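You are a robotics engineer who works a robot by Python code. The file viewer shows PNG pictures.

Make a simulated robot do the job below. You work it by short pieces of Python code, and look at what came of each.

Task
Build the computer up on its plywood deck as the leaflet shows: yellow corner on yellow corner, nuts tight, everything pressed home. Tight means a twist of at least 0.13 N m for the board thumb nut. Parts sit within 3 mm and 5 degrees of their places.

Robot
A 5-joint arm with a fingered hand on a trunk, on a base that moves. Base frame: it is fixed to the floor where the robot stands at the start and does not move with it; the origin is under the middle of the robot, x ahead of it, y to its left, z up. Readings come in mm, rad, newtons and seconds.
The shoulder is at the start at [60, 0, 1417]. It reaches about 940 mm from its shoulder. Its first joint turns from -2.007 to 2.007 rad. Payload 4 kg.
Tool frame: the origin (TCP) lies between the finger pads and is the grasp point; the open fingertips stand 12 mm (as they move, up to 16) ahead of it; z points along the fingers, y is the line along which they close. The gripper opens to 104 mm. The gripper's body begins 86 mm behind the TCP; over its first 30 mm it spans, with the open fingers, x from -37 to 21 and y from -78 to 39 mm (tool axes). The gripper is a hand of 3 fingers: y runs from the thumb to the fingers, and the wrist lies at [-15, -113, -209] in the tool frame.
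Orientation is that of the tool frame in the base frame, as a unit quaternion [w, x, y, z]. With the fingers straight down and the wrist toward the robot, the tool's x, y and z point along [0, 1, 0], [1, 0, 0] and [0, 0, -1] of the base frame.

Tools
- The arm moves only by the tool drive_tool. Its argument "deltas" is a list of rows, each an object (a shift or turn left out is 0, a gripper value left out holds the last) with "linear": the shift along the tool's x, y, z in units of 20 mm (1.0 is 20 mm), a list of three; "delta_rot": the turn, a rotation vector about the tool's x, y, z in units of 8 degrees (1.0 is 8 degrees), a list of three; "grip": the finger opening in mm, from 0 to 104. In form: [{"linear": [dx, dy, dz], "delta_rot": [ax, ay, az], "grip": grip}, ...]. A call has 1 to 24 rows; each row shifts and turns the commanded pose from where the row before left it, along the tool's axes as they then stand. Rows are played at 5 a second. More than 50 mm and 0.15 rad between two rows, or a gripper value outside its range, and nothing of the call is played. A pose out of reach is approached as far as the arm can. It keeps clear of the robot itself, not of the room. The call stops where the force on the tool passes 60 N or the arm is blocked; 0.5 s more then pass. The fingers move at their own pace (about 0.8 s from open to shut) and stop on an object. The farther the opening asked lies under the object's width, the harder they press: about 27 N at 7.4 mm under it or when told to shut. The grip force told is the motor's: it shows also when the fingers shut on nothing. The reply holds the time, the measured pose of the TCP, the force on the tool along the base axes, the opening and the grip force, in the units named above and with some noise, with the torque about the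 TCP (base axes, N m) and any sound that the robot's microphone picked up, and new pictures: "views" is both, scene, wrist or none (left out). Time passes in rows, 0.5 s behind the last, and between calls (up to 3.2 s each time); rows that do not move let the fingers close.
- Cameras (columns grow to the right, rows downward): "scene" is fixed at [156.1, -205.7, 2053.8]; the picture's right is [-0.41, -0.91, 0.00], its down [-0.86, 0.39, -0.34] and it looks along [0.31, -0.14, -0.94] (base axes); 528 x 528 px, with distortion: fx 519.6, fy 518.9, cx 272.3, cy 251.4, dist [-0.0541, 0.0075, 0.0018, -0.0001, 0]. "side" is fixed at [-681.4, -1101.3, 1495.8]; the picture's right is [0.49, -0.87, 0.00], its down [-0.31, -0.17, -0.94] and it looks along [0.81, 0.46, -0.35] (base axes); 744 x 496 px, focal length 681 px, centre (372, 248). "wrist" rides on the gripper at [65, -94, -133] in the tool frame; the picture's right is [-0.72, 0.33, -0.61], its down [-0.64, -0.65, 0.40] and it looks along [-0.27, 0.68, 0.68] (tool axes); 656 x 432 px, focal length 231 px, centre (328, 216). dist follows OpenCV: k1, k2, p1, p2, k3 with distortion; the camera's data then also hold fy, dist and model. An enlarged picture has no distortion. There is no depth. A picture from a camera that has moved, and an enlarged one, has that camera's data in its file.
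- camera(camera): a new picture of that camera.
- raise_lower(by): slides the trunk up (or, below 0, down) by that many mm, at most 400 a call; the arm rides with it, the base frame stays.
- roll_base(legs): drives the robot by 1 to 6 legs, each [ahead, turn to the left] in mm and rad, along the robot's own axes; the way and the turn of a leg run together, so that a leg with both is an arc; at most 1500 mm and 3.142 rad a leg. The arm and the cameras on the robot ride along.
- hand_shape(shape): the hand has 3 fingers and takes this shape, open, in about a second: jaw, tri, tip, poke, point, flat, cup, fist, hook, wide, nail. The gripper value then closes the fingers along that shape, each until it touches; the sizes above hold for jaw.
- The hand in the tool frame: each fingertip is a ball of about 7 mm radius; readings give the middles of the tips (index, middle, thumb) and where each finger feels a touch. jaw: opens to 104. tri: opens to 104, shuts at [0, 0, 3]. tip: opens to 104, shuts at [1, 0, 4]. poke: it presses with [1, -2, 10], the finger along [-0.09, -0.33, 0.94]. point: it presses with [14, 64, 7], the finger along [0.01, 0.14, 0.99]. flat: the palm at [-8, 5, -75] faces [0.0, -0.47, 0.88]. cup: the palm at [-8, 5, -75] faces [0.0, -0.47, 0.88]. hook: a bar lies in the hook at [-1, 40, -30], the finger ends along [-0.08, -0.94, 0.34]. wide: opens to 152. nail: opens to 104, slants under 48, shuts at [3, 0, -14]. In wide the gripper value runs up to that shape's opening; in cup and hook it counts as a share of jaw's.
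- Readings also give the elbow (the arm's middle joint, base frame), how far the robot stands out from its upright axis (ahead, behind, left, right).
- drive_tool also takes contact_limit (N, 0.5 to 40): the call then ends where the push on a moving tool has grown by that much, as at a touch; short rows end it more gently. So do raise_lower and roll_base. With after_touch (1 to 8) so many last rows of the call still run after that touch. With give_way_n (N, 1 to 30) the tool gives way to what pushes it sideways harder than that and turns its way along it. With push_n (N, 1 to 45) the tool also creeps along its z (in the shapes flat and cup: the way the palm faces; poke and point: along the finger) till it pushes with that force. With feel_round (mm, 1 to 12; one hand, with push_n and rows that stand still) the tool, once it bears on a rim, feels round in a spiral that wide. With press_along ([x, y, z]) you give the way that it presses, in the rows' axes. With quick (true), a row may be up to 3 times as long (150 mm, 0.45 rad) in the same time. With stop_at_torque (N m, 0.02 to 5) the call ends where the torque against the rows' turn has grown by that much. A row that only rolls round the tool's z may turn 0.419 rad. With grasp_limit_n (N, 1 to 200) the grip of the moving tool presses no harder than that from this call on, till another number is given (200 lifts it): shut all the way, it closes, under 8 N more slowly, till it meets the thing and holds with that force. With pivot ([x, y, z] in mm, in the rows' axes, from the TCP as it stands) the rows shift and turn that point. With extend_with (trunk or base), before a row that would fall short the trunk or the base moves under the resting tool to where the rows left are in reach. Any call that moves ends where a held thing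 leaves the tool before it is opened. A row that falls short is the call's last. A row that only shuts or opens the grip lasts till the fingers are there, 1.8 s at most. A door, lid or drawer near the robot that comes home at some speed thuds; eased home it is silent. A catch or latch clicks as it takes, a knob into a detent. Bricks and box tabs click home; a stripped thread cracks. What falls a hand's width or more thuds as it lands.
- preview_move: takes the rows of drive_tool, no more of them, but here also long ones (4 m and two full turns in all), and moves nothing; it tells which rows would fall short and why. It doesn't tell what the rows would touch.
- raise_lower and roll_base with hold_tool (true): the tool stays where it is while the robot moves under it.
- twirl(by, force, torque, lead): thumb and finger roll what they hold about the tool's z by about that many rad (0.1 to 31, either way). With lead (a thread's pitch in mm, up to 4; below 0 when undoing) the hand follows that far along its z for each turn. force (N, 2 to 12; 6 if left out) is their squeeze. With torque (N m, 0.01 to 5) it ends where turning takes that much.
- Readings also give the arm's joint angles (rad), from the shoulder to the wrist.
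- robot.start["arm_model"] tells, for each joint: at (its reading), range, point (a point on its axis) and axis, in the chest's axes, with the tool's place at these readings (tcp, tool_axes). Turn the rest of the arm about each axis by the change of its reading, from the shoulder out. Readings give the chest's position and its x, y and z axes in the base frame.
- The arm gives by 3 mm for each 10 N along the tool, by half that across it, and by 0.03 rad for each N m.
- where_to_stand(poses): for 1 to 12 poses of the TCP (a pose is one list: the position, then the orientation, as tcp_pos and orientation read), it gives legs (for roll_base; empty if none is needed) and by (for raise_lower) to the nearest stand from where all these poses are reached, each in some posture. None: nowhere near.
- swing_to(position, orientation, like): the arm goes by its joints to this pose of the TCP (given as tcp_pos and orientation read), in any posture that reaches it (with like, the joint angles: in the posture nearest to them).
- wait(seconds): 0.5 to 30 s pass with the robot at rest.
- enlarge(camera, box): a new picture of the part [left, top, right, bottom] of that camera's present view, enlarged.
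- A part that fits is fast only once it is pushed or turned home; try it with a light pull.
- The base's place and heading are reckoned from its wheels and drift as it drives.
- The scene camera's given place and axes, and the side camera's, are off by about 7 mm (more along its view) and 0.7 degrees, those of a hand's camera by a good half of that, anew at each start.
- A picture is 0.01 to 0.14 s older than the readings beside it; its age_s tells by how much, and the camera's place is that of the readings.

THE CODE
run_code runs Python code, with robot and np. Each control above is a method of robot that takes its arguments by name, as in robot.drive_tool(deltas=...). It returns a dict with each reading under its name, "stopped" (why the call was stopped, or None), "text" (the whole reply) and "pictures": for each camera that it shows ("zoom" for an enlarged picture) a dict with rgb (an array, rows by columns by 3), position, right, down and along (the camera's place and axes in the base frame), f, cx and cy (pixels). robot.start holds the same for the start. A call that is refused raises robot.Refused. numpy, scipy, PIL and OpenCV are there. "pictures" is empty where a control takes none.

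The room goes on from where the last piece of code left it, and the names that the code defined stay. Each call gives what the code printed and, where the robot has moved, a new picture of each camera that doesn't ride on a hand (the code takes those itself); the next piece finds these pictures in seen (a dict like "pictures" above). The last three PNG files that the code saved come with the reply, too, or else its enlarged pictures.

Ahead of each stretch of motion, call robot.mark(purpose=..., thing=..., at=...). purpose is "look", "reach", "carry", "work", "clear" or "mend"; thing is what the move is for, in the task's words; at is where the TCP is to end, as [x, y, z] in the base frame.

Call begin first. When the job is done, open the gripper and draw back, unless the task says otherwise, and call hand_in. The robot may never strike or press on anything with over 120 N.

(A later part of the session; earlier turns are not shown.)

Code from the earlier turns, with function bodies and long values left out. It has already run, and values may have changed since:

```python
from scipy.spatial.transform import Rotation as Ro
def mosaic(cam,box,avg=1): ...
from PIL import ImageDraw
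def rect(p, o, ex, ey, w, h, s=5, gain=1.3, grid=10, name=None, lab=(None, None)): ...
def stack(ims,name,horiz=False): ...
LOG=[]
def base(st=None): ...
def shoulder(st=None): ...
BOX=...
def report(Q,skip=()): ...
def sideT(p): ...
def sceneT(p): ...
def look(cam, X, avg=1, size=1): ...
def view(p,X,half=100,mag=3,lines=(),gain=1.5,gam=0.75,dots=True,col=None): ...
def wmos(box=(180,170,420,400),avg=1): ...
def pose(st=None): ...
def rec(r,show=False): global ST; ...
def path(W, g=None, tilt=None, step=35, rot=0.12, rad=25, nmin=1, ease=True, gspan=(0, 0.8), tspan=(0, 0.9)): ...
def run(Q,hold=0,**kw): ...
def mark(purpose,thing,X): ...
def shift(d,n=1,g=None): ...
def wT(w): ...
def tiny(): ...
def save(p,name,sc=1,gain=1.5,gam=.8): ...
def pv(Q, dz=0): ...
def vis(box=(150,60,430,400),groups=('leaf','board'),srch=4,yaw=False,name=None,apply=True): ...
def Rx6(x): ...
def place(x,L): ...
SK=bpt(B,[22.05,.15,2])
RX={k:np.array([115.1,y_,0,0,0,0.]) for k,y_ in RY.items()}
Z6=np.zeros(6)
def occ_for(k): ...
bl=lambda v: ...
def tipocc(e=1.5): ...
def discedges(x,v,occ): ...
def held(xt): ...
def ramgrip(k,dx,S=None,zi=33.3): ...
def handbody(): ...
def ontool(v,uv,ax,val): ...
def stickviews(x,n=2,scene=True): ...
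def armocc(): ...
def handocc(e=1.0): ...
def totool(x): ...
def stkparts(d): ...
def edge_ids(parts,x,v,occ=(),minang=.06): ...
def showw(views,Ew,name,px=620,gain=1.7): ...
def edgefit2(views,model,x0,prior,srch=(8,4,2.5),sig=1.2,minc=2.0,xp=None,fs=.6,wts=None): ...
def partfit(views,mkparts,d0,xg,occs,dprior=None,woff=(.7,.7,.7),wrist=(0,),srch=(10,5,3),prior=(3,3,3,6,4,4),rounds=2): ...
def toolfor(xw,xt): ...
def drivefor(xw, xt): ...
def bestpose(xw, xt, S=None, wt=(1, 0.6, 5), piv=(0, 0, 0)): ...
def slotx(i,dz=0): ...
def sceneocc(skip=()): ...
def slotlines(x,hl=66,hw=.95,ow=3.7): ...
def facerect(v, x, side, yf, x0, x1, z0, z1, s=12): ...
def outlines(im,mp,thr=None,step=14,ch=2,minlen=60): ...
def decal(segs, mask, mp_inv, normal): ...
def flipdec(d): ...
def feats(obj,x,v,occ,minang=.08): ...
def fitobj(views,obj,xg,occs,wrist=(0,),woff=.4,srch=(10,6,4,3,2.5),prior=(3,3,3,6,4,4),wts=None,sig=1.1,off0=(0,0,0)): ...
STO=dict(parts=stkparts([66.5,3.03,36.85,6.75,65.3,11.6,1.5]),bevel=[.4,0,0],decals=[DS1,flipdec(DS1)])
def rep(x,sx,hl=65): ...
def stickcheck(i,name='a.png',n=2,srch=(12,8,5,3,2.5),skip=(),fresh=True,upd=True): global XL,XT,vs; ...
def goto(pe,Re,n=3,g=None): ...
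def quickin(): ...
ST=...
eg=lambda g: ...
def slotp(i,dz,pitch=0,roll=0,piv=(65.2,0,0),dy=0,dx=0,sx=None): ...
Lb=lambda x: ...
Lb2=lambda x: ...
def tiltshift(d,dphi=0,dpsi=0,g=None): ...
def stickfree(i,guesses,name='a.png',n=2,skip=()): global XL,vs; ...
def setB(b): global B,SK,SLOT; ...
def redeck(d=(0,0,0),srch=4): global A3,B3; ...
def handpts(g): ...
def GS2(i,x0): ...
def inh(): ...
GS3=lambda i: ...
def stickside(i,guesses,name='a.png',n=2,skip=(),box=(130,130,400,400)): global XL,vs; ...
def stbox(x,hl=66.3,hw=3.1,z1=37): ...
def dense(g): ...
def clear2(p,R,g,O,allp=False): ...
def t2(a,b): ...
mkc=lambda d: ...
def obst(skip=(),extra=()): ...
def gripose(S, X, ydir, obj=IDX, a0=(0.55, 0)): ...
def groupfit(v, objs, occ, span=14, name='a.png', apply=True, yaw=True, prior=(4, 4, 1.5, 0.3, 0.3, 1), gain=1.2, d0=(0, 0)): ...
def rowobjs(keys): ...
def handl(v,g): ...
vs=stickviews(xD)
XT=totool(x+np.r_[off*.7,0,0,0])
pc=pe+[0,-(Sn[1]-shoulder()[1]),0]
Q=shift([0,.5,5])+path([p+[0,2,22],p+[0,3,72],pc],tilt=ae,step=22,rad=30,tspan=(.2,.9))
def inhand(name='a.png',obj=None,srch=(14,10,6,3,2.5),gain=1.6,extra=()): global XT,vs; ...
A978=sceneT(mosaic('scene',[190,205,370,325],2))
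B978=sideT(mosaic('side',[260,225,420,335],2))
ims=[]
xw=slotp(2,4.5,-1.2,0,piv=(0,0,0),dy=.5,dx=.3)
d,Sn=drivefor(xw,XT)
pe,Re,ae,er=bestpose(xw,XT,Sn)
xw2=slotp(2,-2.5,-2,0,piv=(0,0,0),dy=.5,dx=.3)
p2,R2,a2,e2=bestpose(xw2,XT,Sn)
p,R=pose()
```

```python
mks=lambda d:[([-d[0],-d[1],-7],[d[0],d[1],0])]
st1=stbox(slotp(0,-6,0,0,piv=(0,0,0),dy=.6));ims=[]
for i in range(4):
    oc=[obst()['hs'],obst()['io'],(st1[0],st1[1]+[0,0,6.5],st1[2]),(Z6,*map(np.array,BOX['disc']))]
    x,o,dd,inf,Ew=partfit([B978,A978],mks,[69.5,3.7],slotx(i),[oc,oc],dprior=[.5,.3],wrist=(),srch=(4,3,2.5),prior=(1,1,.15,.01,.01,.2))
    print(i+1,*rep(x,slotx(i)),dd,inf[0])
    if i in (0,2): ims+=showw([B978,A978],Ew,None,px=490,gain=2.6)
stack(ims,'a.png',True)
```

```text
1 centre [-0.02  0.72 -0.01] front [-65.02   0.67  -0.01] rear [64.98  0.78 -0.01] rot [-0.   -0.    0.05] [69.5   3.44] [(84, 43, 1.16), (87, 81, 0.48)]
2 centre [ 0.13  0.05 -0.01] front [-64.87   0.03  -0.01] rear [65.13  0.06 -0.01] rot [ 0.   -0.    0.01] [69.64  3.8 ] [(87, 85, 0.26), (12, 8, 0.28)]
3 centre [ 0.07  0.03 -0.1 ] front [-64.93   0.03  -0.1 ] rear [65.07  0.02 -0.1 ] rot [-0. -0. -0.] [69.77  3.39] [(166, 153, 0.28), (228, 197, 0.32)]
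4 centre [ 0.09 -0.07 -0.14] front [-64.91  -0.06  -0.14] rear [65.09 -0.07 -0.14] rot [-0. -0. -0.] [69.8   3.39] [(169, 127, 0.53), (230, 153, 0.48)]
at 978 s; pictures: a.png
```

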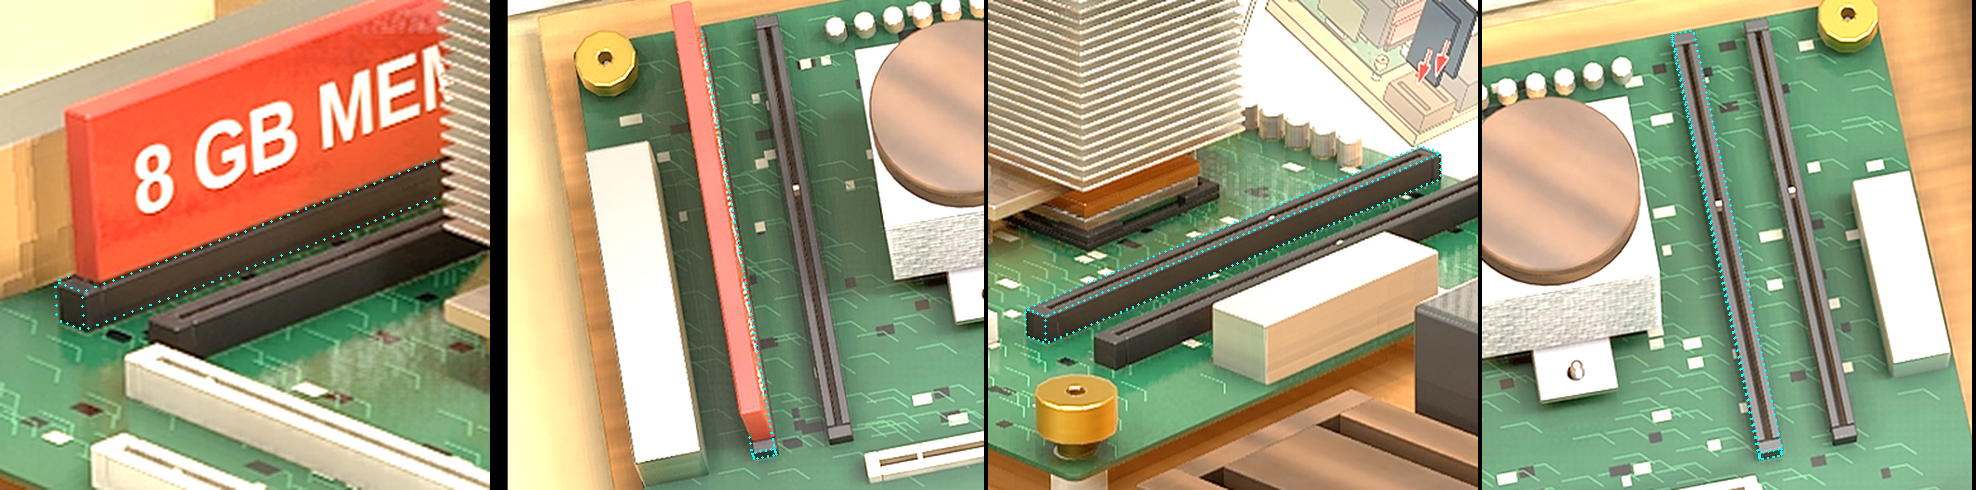

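```python
r=rec(robot.roll_base(legs=[[round(d,1),0]]))
q=vis((100,0,560,432),srch=18,yaw=True);q=vis((100,0,560,432),srch=4,yaw=True,name='b.png')
x=stickcheck(2,srch=(16,10,6,3,2.5))
```

```text
T [ 136.02 -512.32  121.77] ypp [-91.59  35.19  -1.93] F [0.16 0.32 0.1 ] gap 3.4 gf 12.8 touch: [[7.7, 4.3, 3.4], [-11.2, 2.8, 3.8], [-0.5, -2.7, 3.2]] stops so far: 1
n 107 inl 106 med px 0.53 sd [0.16 0.12 0.16] [0.02 0.03 0.02]
moved [-6.31 -6.31 -0.06] [-0.22 -0.13 -0.42] S [-323.37   74.65  442.1 ]
n 107 inl 106 med px 0.53 sd [0.16 0.12 0.16] [0.02 0.03 0.02]
moved [-0.   -0.01 -0.  ] [-0.22 -0.13  0.  ] S [-323.38   74.63  442.09]
centre [ 1.54 -3.19 47.83] front [-63.45  -4.01  48.46] rear [66.53 -2.37 47.2 ] rot [0.37 0.56 0.72] woff [ 0.44  0.07 -0.06] ([(490, 410, 0.31), (608, 570, 0.29), (180, 144, 0.51)], array([0.1 , 0.09, 0.06, 0.18, 0.1 , 0.08])) moved [-0.21 -0.    0.23 -0.46 -0.01  0.14]
at 981 s; pictures: scene, side, b.png, a.png
```

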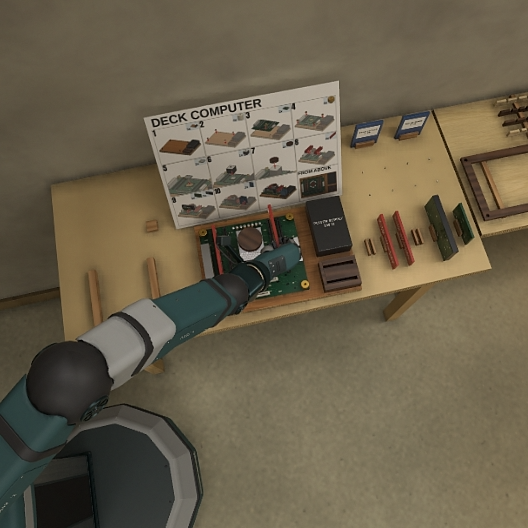

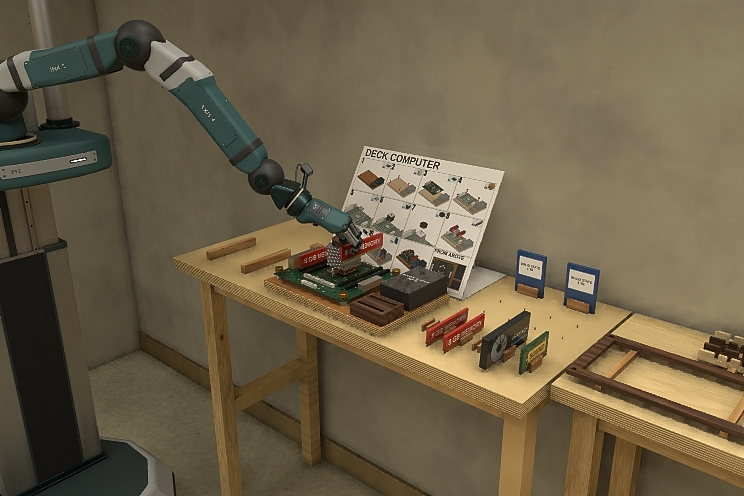

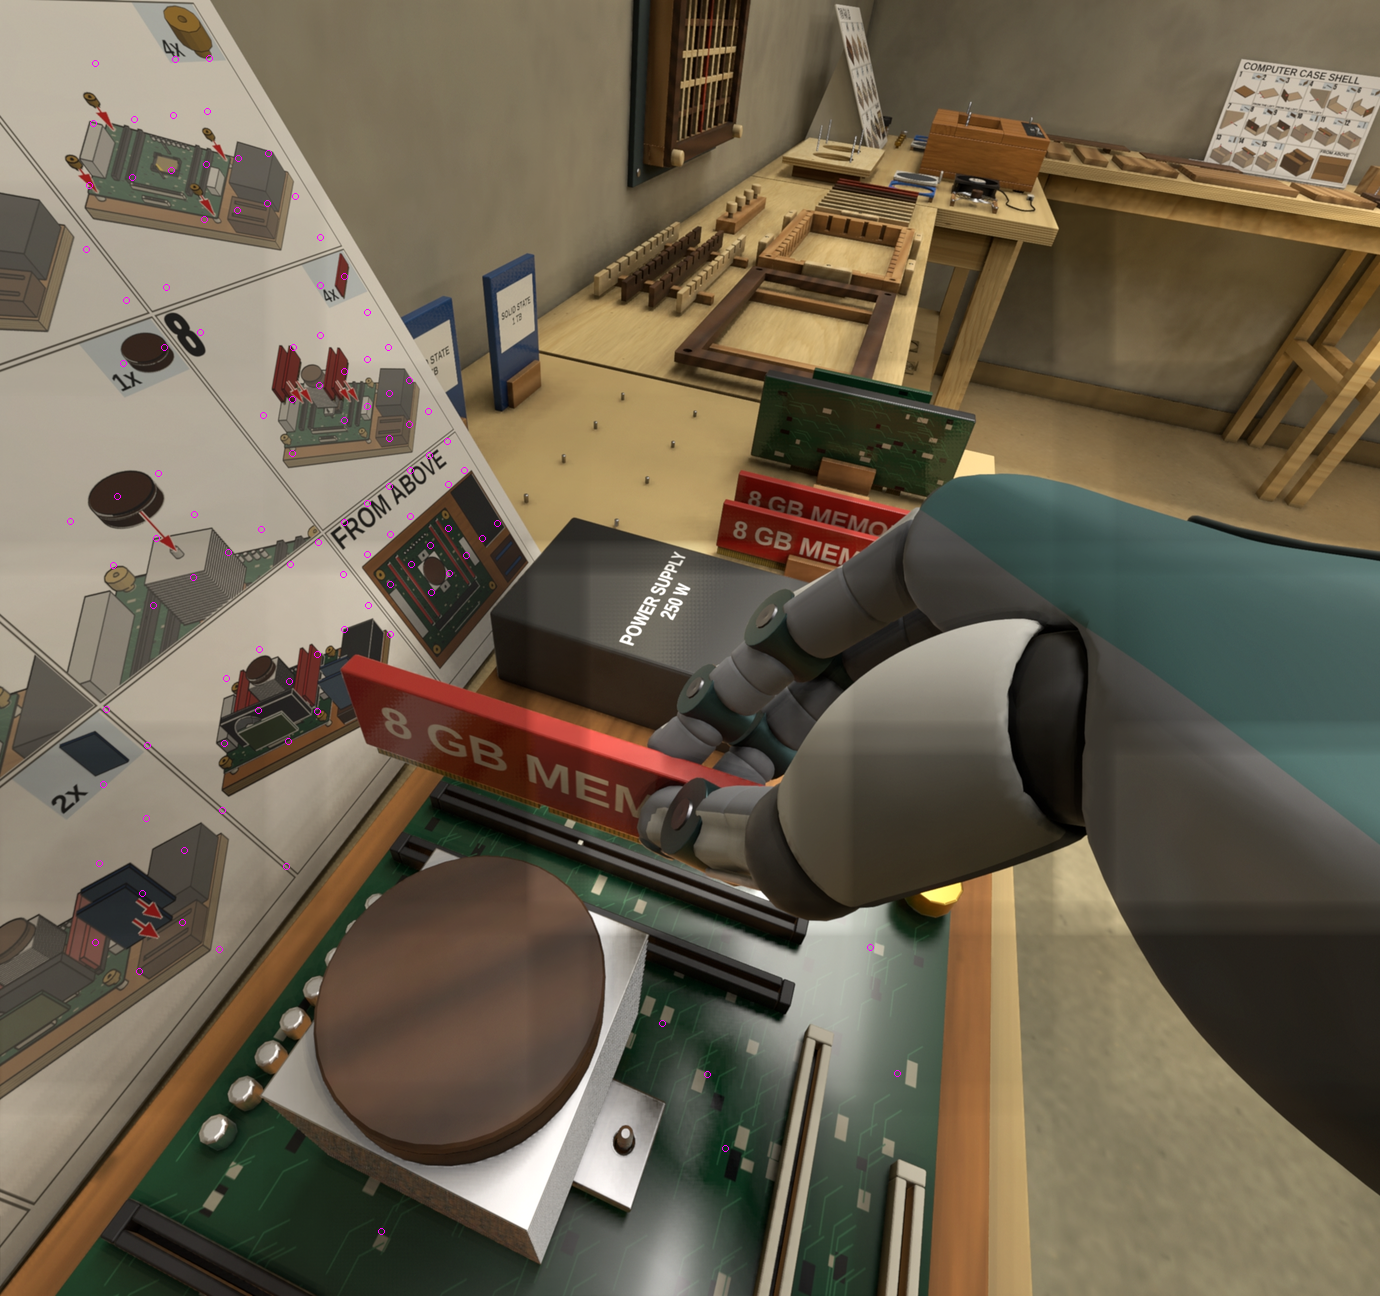

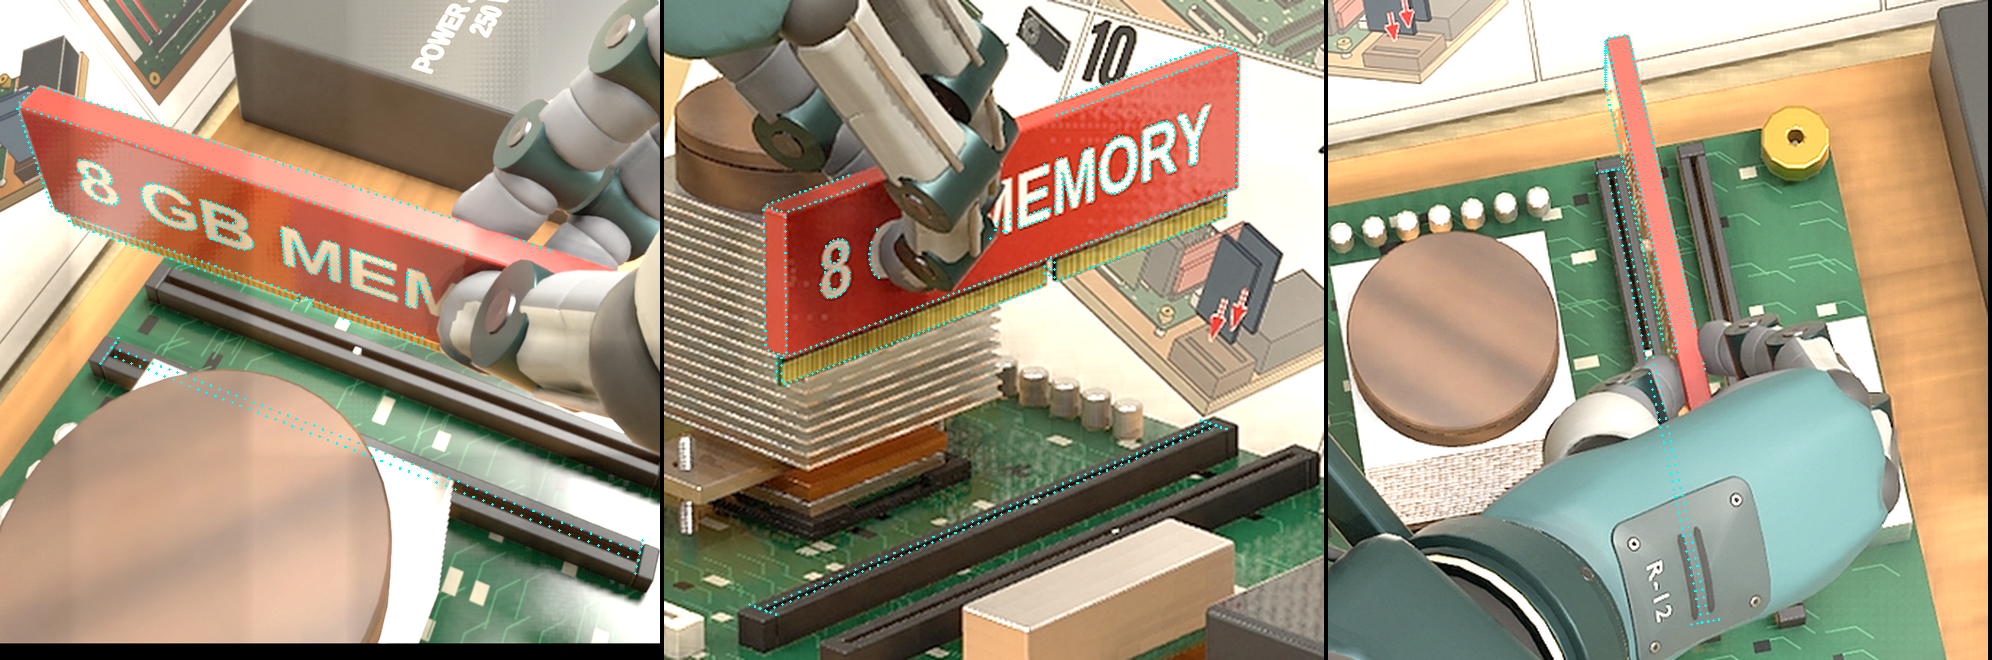

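```python
xw=slotp(2,2.8,-1.2,0,piv=(-65,0,0),dy=.25,dx=.3);pe,Re,ae,er=bestpose(xw,XT,wt=(.6,1,8),piv=(-65,0,0));print(pe,np.degrees(ae),er)
p,R=pose();Q=path([pe+[0,0,14],pe],tilt=ae,step=16,rad=10,tspan=(0,.7));print([clear2(q[0],q[1],3.4,obst(('board',))) for q in Q])
r=run(Q,hold=1);x=stickcheck(2)
```

```text
[ 127.63 -514.53   77.13] [36.92 -2.34] [-0.07  0.03 -0.  ]
[('hs', (11.9, 14)), ('hs', (6.3, 15)), ('hs', (3.8, 42)), ('hs', (3.7, 42)), ('hs', (3.7, 42))]
T [ 127.34 -514.92   76.64] ypp [-93.08  36.95  -2.18] F [ 0.17 -0.58 -0.1 ] gap 3.3 gf 13.2 touch: [[5.9, 4.1, 3.3], [-10.6, 2.4, 4.5], [0.6, -3.0, 2.4]] stops so far: 1
centre [-0.22  0.05  4.27] front [-65.2    0.38   2.94] rear [64.77 -0.29  5.61] rot [ 0.46 -1.18 -0.29] woff [-0.28  0.22 -0.42] ([(74, 57, 0.37), (598, 551, 0.31), (126, 122, 0.33)], array([0.14, 0.21, 0.08, 0.58, 0.13, 0.11])) moved [-0.23  0.25  0.62  0.65  0.02 -0.04]
at 983 s; pictures: scene, side, a.png
```

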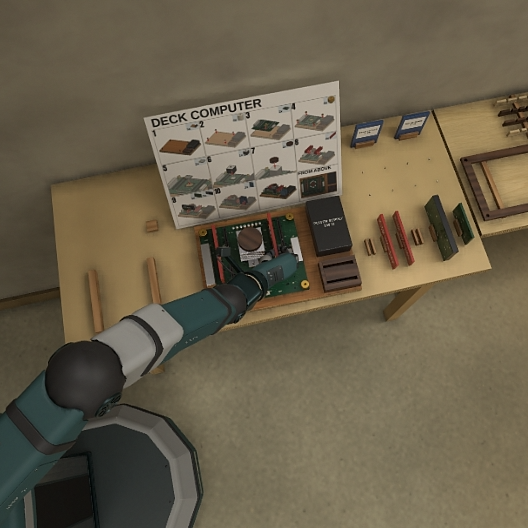

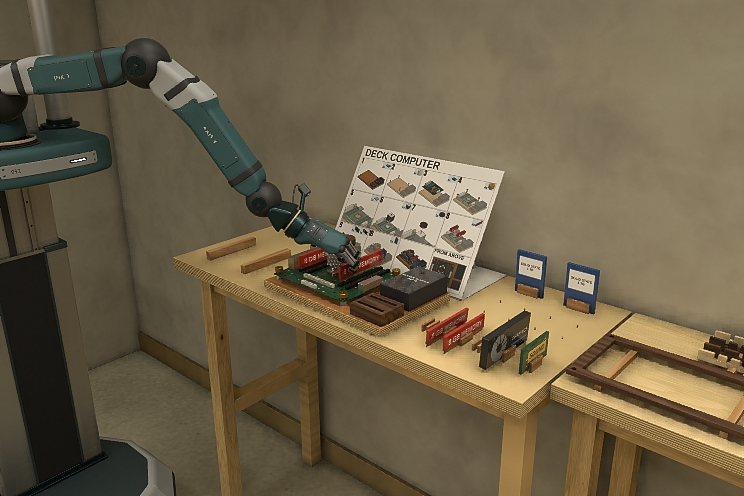

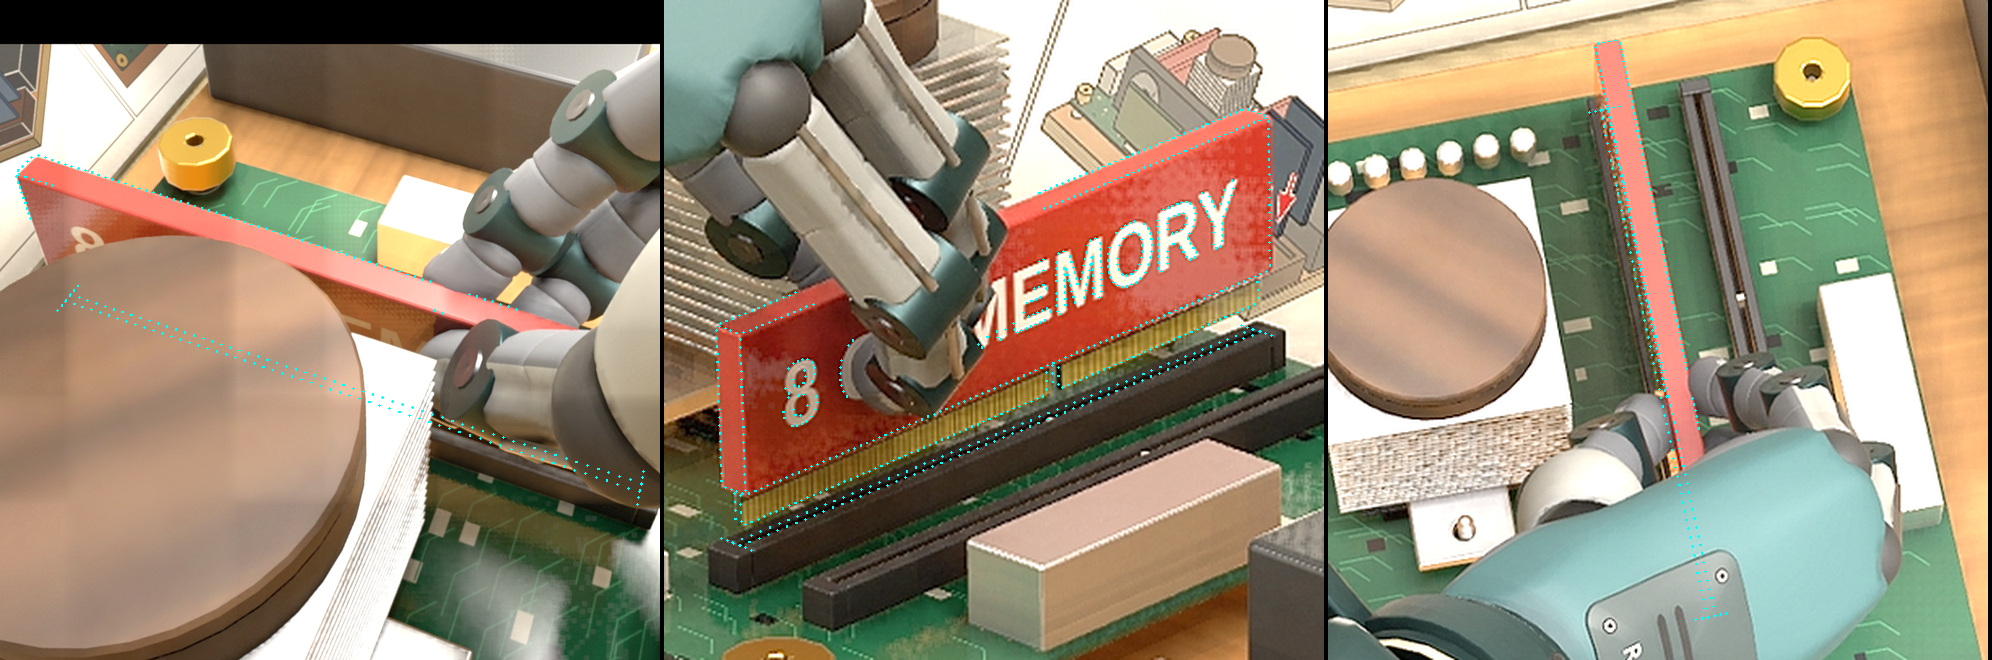

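```python
r=run(shift([.35,0,-2.5])+shift([.35,0,-5]),hold=2);x=stickcheck(2)
```

```text
T [ 127.81 -515.66   73.18] ypp [-93.09  37.09  -2.36] F [-0.45 -0.46  3.1 ] gap 2.6 gf 13.0 mean force: [-0.05, -0.39, 3.12] touch: [[4.9, 3.6, 3.8], [-10.6, 3.8, 4.4], [0.2, -2.1, 3.5]] stops so far: 1
centre [-0.8  -1.18  0.5 ] front [-65.77   0.9    0.22] rear [64.16 -3.27  0.78] rot [-0.33 -0.24 -1.84] woff [-0.24 -0.44  0.15] ([(52, 36, 0.87), (625, 592, 0.29), (124, 112, 0.32)], array([0.15, 0.22, 0.09, 0.6 , 0.12, 0.11])) moved [-1.15 -0.37 -0.38 -1.03  1.89 -2.69]
at 984 s; pictures: scene, side, a.png
```

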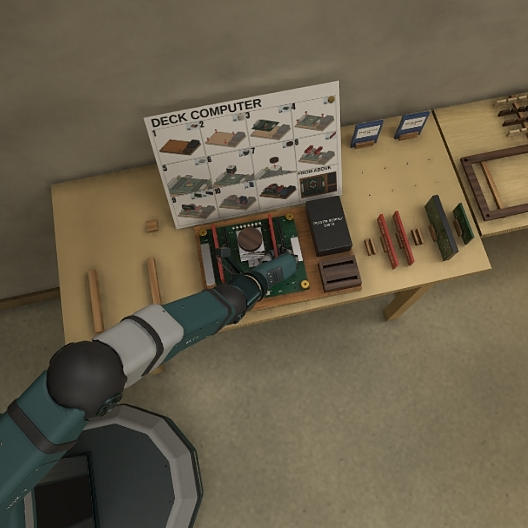

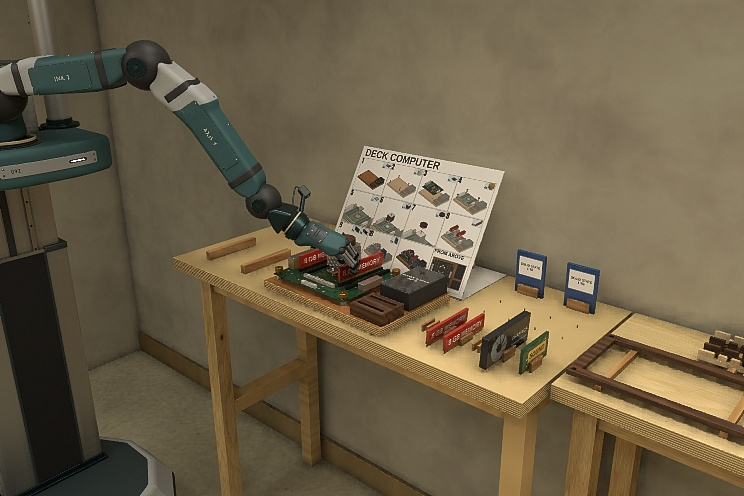

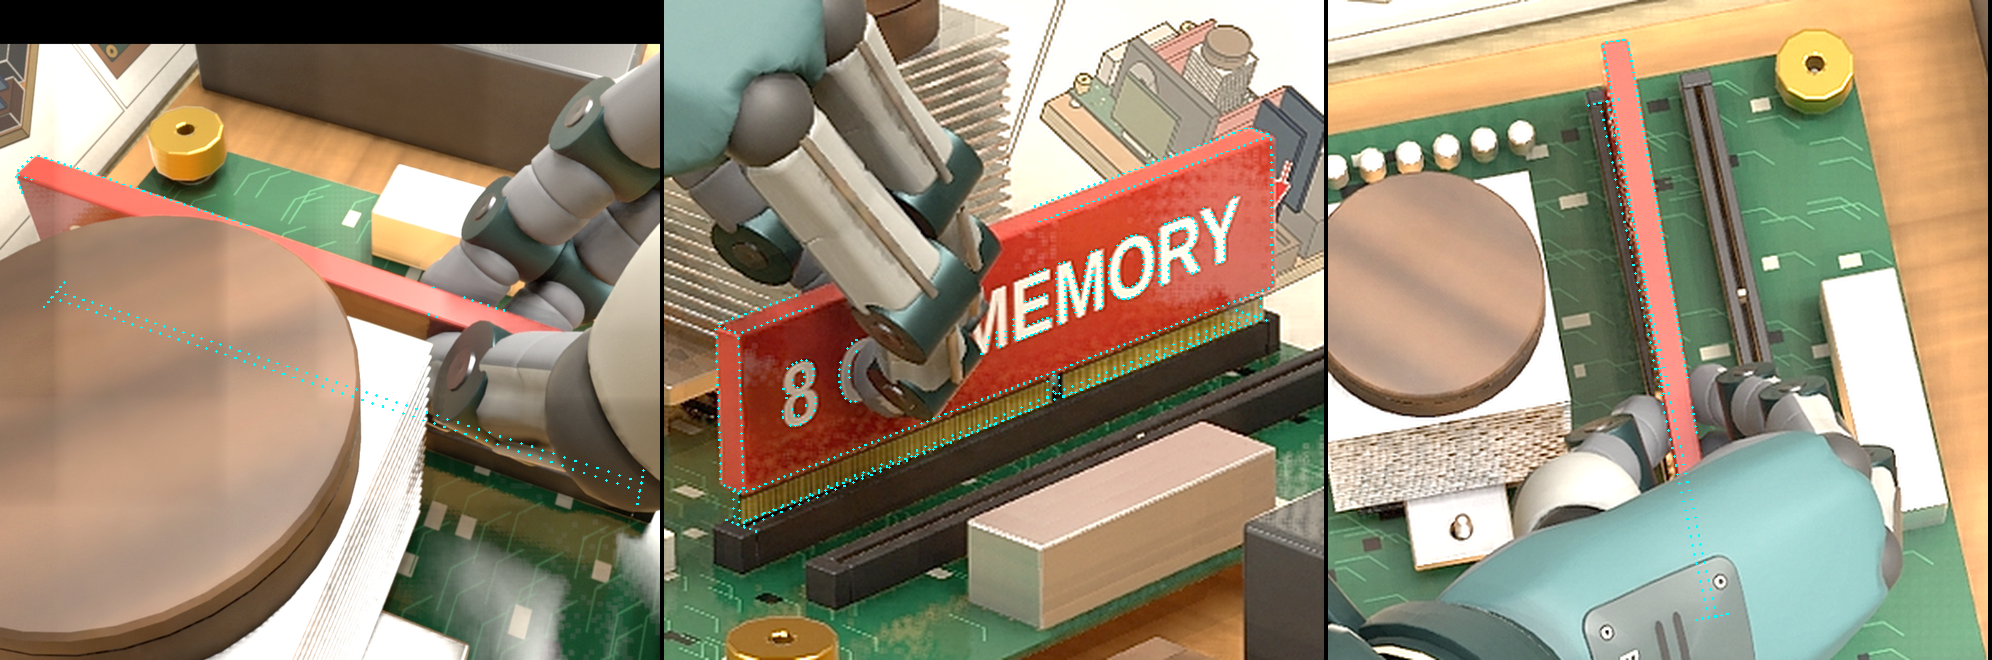

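```python
for r_ in LOG[-5:]: print(r_['time_s'],r_['finger_gap'],r_['grip_force'],r_['fingertips'],r_['joint angles'] if 'joint angles' in r_ else '')
sx=slotx(2);v=look('side',place(sx,[0,0,10]),6)
stack([view(v,place(sx,[-62,0,2]),36,9,gain=2.8),view(v,place(sx,[12,0,2]),36,9,gain=2.8),view(v,place(sx,[62,0,2]),36,9,gain=2.8)],'a.png',True)
w=wT(wmos((300,300,420,390),2));stack([view(w,place(sx,[-50,0,2]),170,3,gain=3.2)],'b.png')
```

```text
976.2 3.4 12.4 [[6.6, 8.2, 4.8], [-12.2, 8.8, 4.5], [0.3, -8.0, 2.9]] [-0.595, 1.3, 0.0, 1.492, 0.0, -0.618, 0.766]
978.4 3.4 12.9 [[6.6, 8.2, 4.8], [-10.7, 8.2, 3.6], [0.3, -8.0, 2.9]] [-0.602, 1.166, 0.0, 1.332, 0.0, -0.241, 0.838]
981.0 3.4 12.8 [[6.6, 8.2, 4.8], [-10.7, 8.2, 3.6], [0.3, -8.0, 2.9]] [-0.602, 1.166, 0.0, 1.333, 0.0, -0.244, 0.838]
982.5 3.3 13.2 [[6.6, 8.2, 4.8], [-10.7, 8.2, 3.6], [0.3, -8.0, 2.9]] [-0.602, 1.271, 0.0, 1.292, 0.0, -0.33, 0.866]
983.5 2.6 13.0 [[5.2, 7.7, 3.6], [-10.7, 8.2, 3.6], [0.3, -8.0, 2.9]] [-0.602, 1.281, 0.0, 1.283, 0.0, -0.335, 0.866]
at 984 s; pictures: a.png, b.png
```

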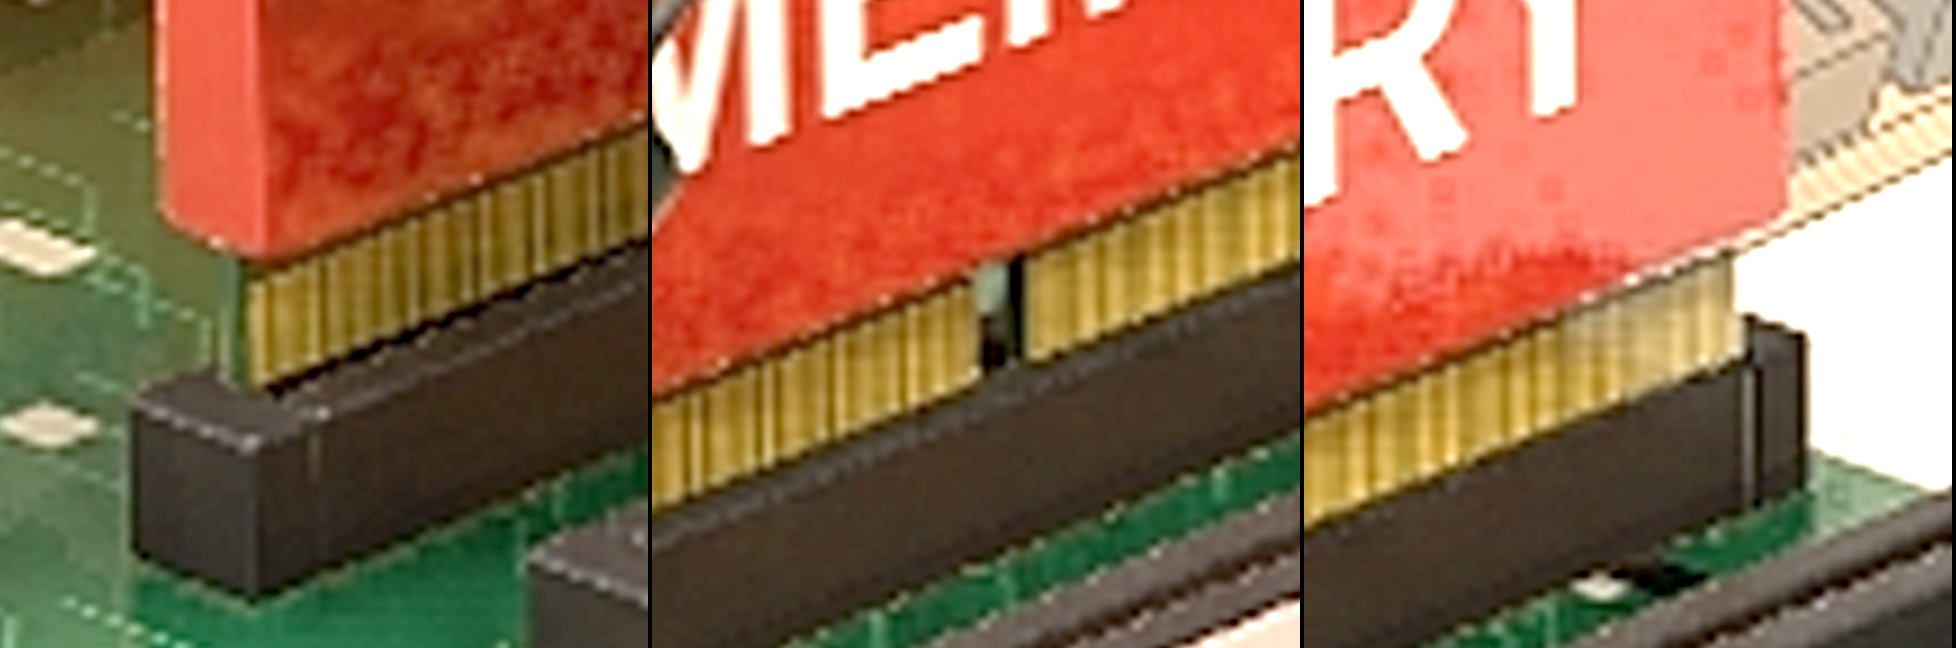

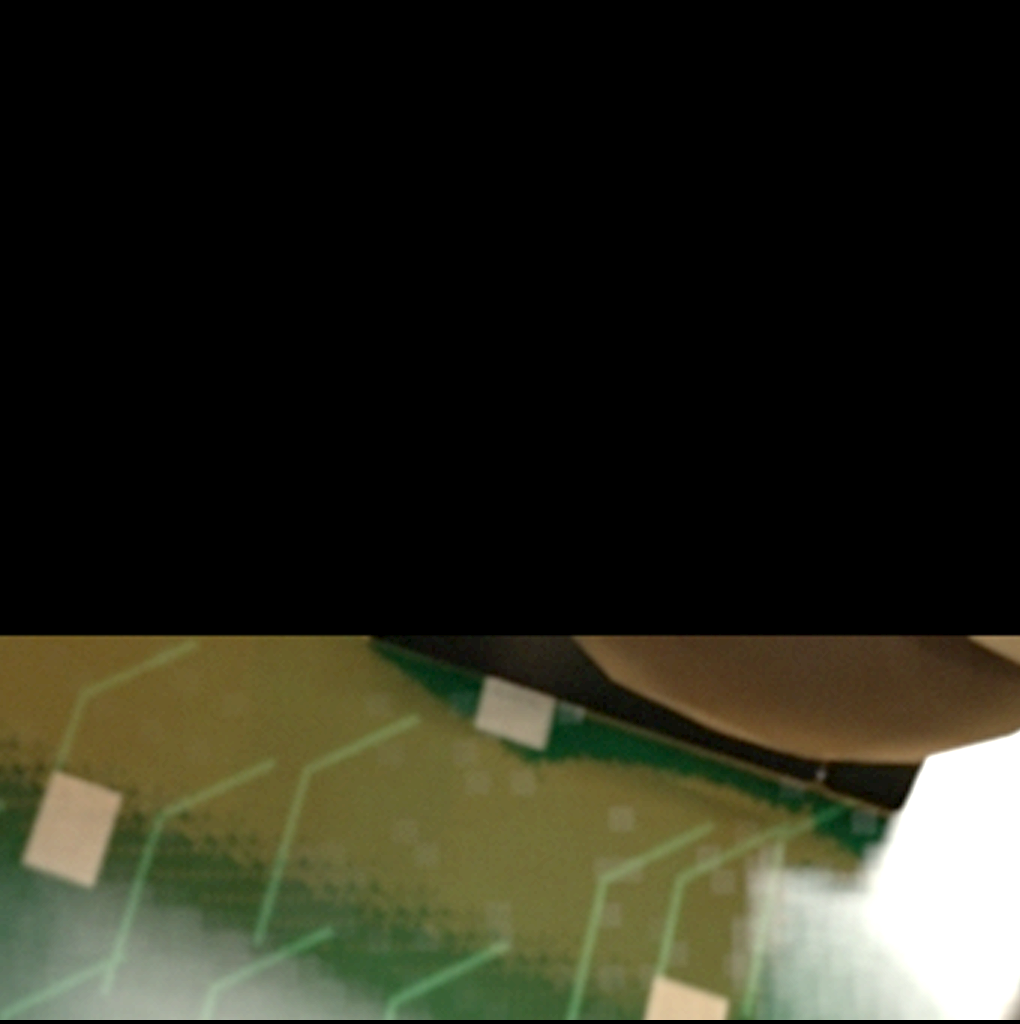

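```python
mark('mend','RAM stick',pose()[0])
r=run(shift([.3,-.3,3.4]),hold=2);print(ST['fingertips']);x=stickcheck(2,n=4)
```

```text
T [ 127.92 -515.69   75.13] ypp [-93.08  37.05  -2.32] F [-0.33  0.26 -0.2 ] gap 2.6 gf 13.0 mean force: [-0.03, -0.5, -0.52] touch: [[5.1, 4.0, 3.8], [-11.2, 3.1, 3.7], [0.3, -2.5, 2.2]] stops so far: 1
[[5.2, 7.7, 3.6], [-10.7, 8.2, 3.6], [0.3, -8.0, 2.9]]
centre [-0.8  -1.37  1.72] front [-65.76   0.87   1.75] rear [64.16 -3.62  1.7 ] rot [-0.05  0.02 -1.98] woff [-0.04 -0.46  0.36] ([(74, 69, 0.58), (624, 586, 0.28), (122, 110, 0.4)], array([0.15, 0.21, 0.09, 0.59, 0.13, 0.11])) moved [-0.1  -0.19 -0.71  0.43  0.39 -0.25]
at 984 s; pictures: scene, side, a.png
```

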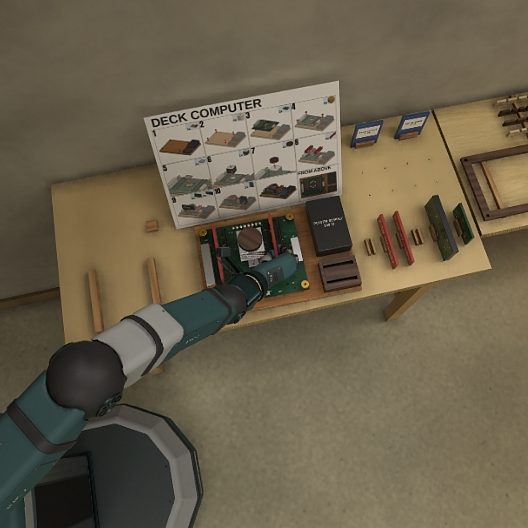

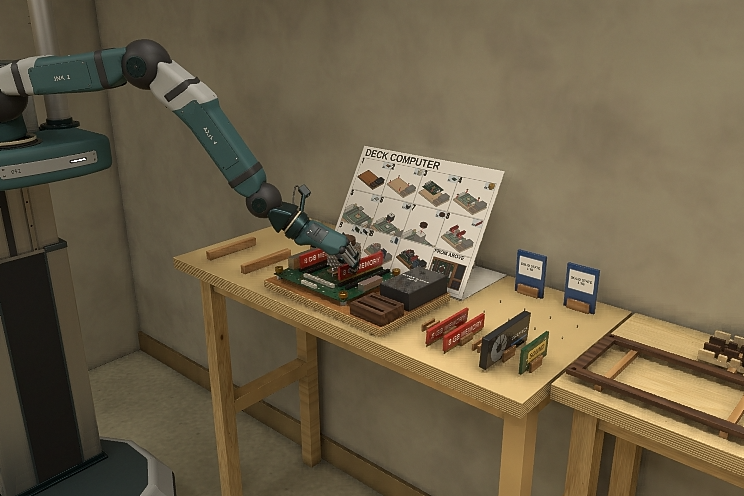

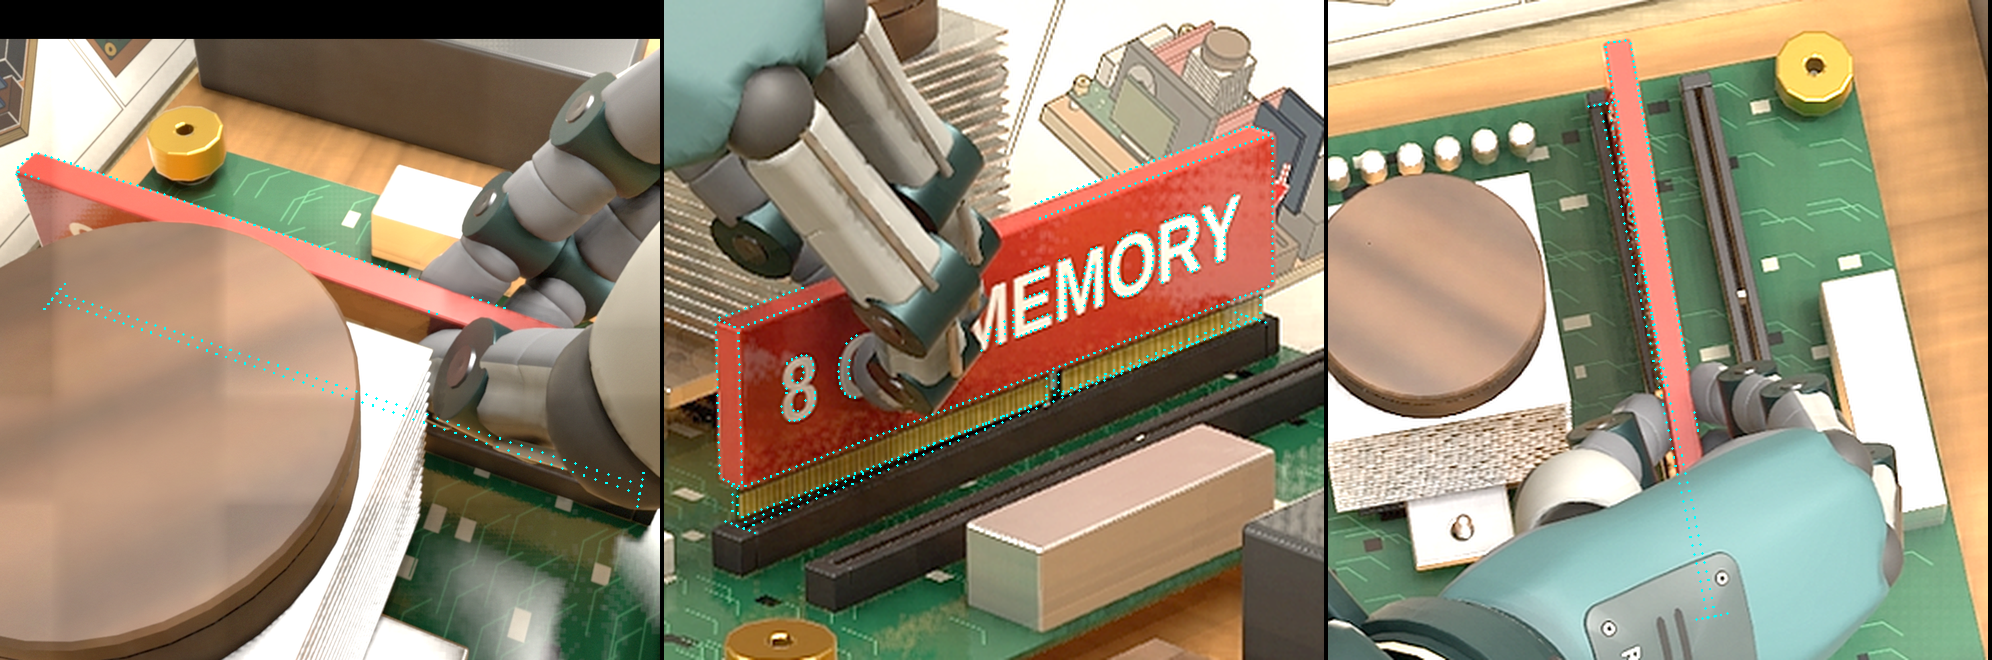

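```python
def aim(i,z,pitch,roll,dy,dx,sx=None,piv=(-65,0,0),wt=(3,3,.01),g=3.4,skip=('board',)):
    xw=slotp(i,z,pitch,roll,piv=piv,dy=dy,dx=dx,sx=sx);pe,Re,ae,er=bestpose(xw,XT,wt=wt,piv=piv)
    print('tool',pe,np.degrees(ae),'left',er,clear2(pe-[0,0,z+3],Re,g,obst(skip),True));return pe,Re
pe,Re=aim(2,2.0,-2.0,-4.2,-.8,.4)
r=run(goto(pe+[0,0,.3],Re,2),hold=2);print(ST['fingertips']);x=stickcheck(2,n=4)
```

```text
tool [ 128.02 -514.57   76.66] [39.14 -6.44] left [-0.    0.   -1.11] [('hs', (3.4, 42)), ('disc', (15.3, 43)), ('conn', (20.4, 9))]
T [ 128.   -513.66   77.11] ypp [-92.34  38.87  -6.48] F [ 0.55 -0.34 -0.7 ] gap 2.6 gf 12.3 mean force: [0.23, 0.05, 0.08] touch: [[5.7, 3.6, 3.9], [-11.3, 3.0, 3.8], [-0.4, -2.6, 3.3]] stops so far: 1
[[5.2, 7.7, 3.6], [-10.7, 8.2, 3.6], [0.3, -8.0, 2.9]]
centre [ 0.09 -0.56  4.57] front [-64.88   0.49   2.83] rear [65.06 -1.61  6.31] rot [-3.12 -1.51 -0.97] woff [-0.08  0.01 -0.08] ([(21, 16, 0.51), (629, 595, 0.31), (4, 4, 0.82)], array([0.23, 0.26, 0.13, 0.67, 0.14, 0.14])) moved [-0.06  0.57 -0.11  1.92  0.44  0.23]
at 985 s; pictures: scene, side, a.png
```

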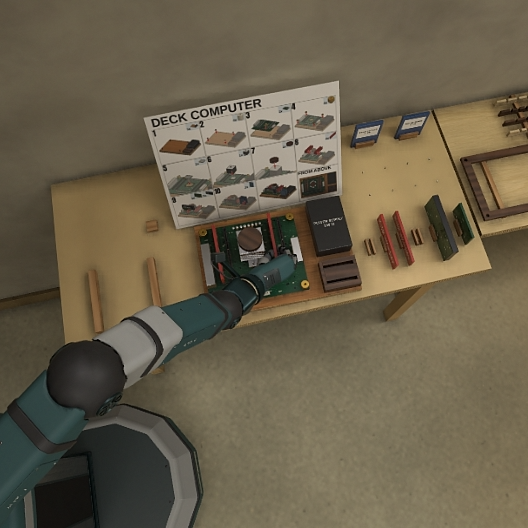

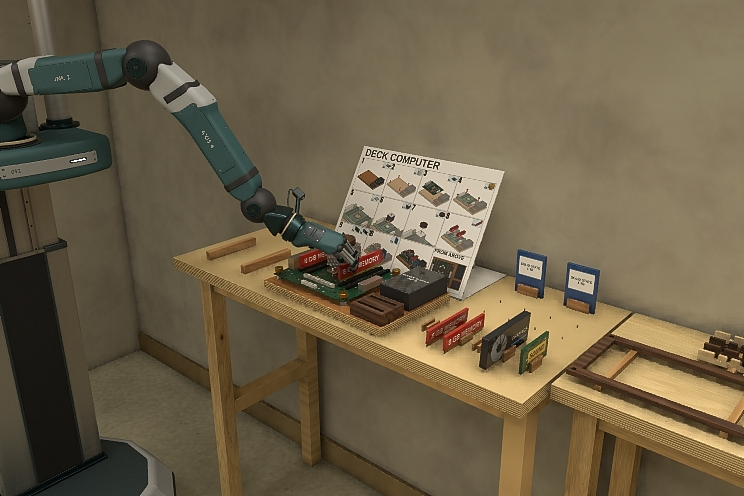

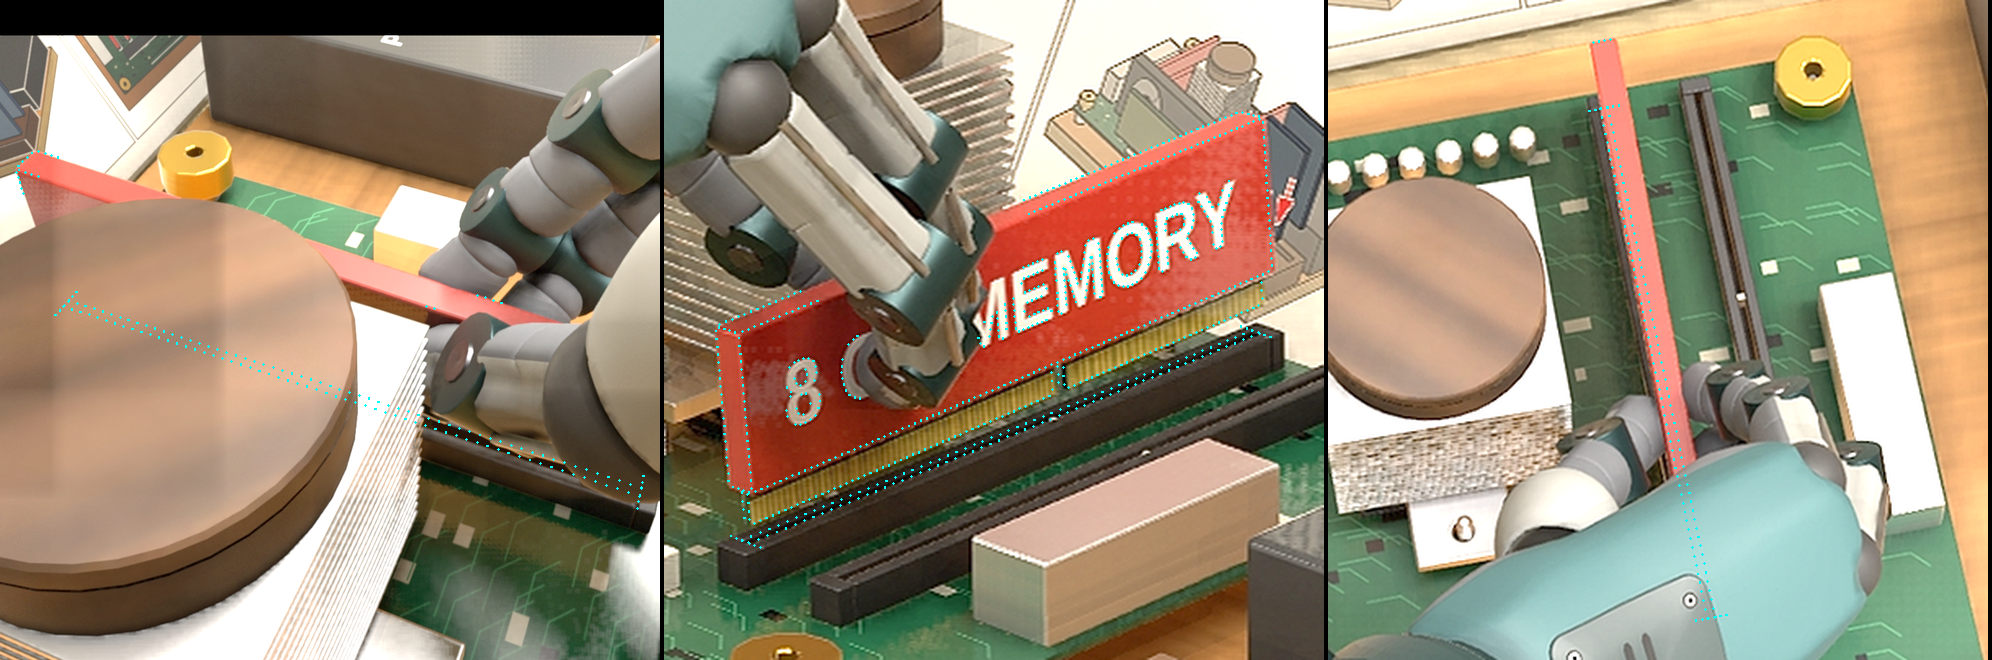

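```python
print(STO.keys(),[(d_['n'],len(d_['P'])) for d_ in STO['decals']])
xs=np.arange(-64,64.1,2.);P=np.vstack([np.c_[xs,np.full_like(xs,s_*2.98),np.full_like(xs,36.6)] for s_ in (-1,1)])
TOPD=dict(P=P,T=np.tile([1.,0,0],(len(P),1)),N=np.zeros_like(P),n=np.array([0,0,1.]))
STO2=dict(STO);STO2['decals']=list(STO['decals'])+[TOPD]
def discocc(): return [(SK*[1,1,0]+[0,0,z_]+[r_*np.cos(a_),r_*np.sin(a_),0],7.2) for z_ in (110.5,) for r_ in (0,11,21) for a_ in np.linspace(0,6.28,20,endpoint=False)]
def stickcheck(i,name='a.png',n=3,srch=(12,8,5,3,2.5),skip=(),fresh=True,upd=True,xg=None,extra=(),box=(160,190,400,350)):
    global vs,XT,XL
    xg=held(XT) if xg is None else xg;sx=slotx(i)
    if fresh: c_=place(xg,[0,0,18]);vs=[wT(wmos(box,1)),look('side',c_,n),look('scene',c_,n)]
    O=obst(('table','deck','board','s%d'%(i+1))+tuple(skip));HO=handocc()+handbody()+[(a,b-.3,c+.3) for a,b,c in O.values()]+discocc()+[(sx,[-70,-3.5,-7],[70,3.5,0])]+list(extra)
    occs=[HO,HO+armocc(),HO+armocc()]
    nf=len(feats(STO,xg,vs[2],occs[2])[0]);ob=STO2 if nf<60 else STO
    x,off,inf,Ew=fitobj(vs,ob,xg,occs,srch=srch,woff=.3)
    XL=x;print(*rep(XL,sx),'woff',off,inf,'moved',(XL-xg).round(2))
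    if upd: XT=totool(XL)
    if name: showw(vs,[e+slotlines(sx) for e in Ew],name,px=660,gain=2.2)
    return XL
x=stickcheck(2,fresh=False)
v=vs[1];sx=slotx(2);stack([view(v,place(sx,[-62,0,2]),36,9,gain=2.8),view(v,place(sx,[-62,0,2]),36,9,slotlines(sx),gain=2.8)],'b.png',True)
```

```text
dict_keys(['parts', 'bevel', 'decals']) [(array([ 0., -1.,  0.]), 419), (array([-0.,  1.,  0.]), 419)]
centre [-0.05 -0.74  4.74] front [-65.02   0.28   3.05] rear [64.92 -1.75  6.43] rot [-3.07 -1.47 -0.93] woff [ 0.03  0.2  -0.14] ([(88, 59, 0.64), (626, 595, 0.31), (62, 60, 0.3)], array([0.15, 0.22, 0.09, 0.6 , 0.12, 0.11])) moved [-0.14 -0.18  0.17  0.08  0.08  0.06]
at 985 s; pictures: a.png, b.png
```

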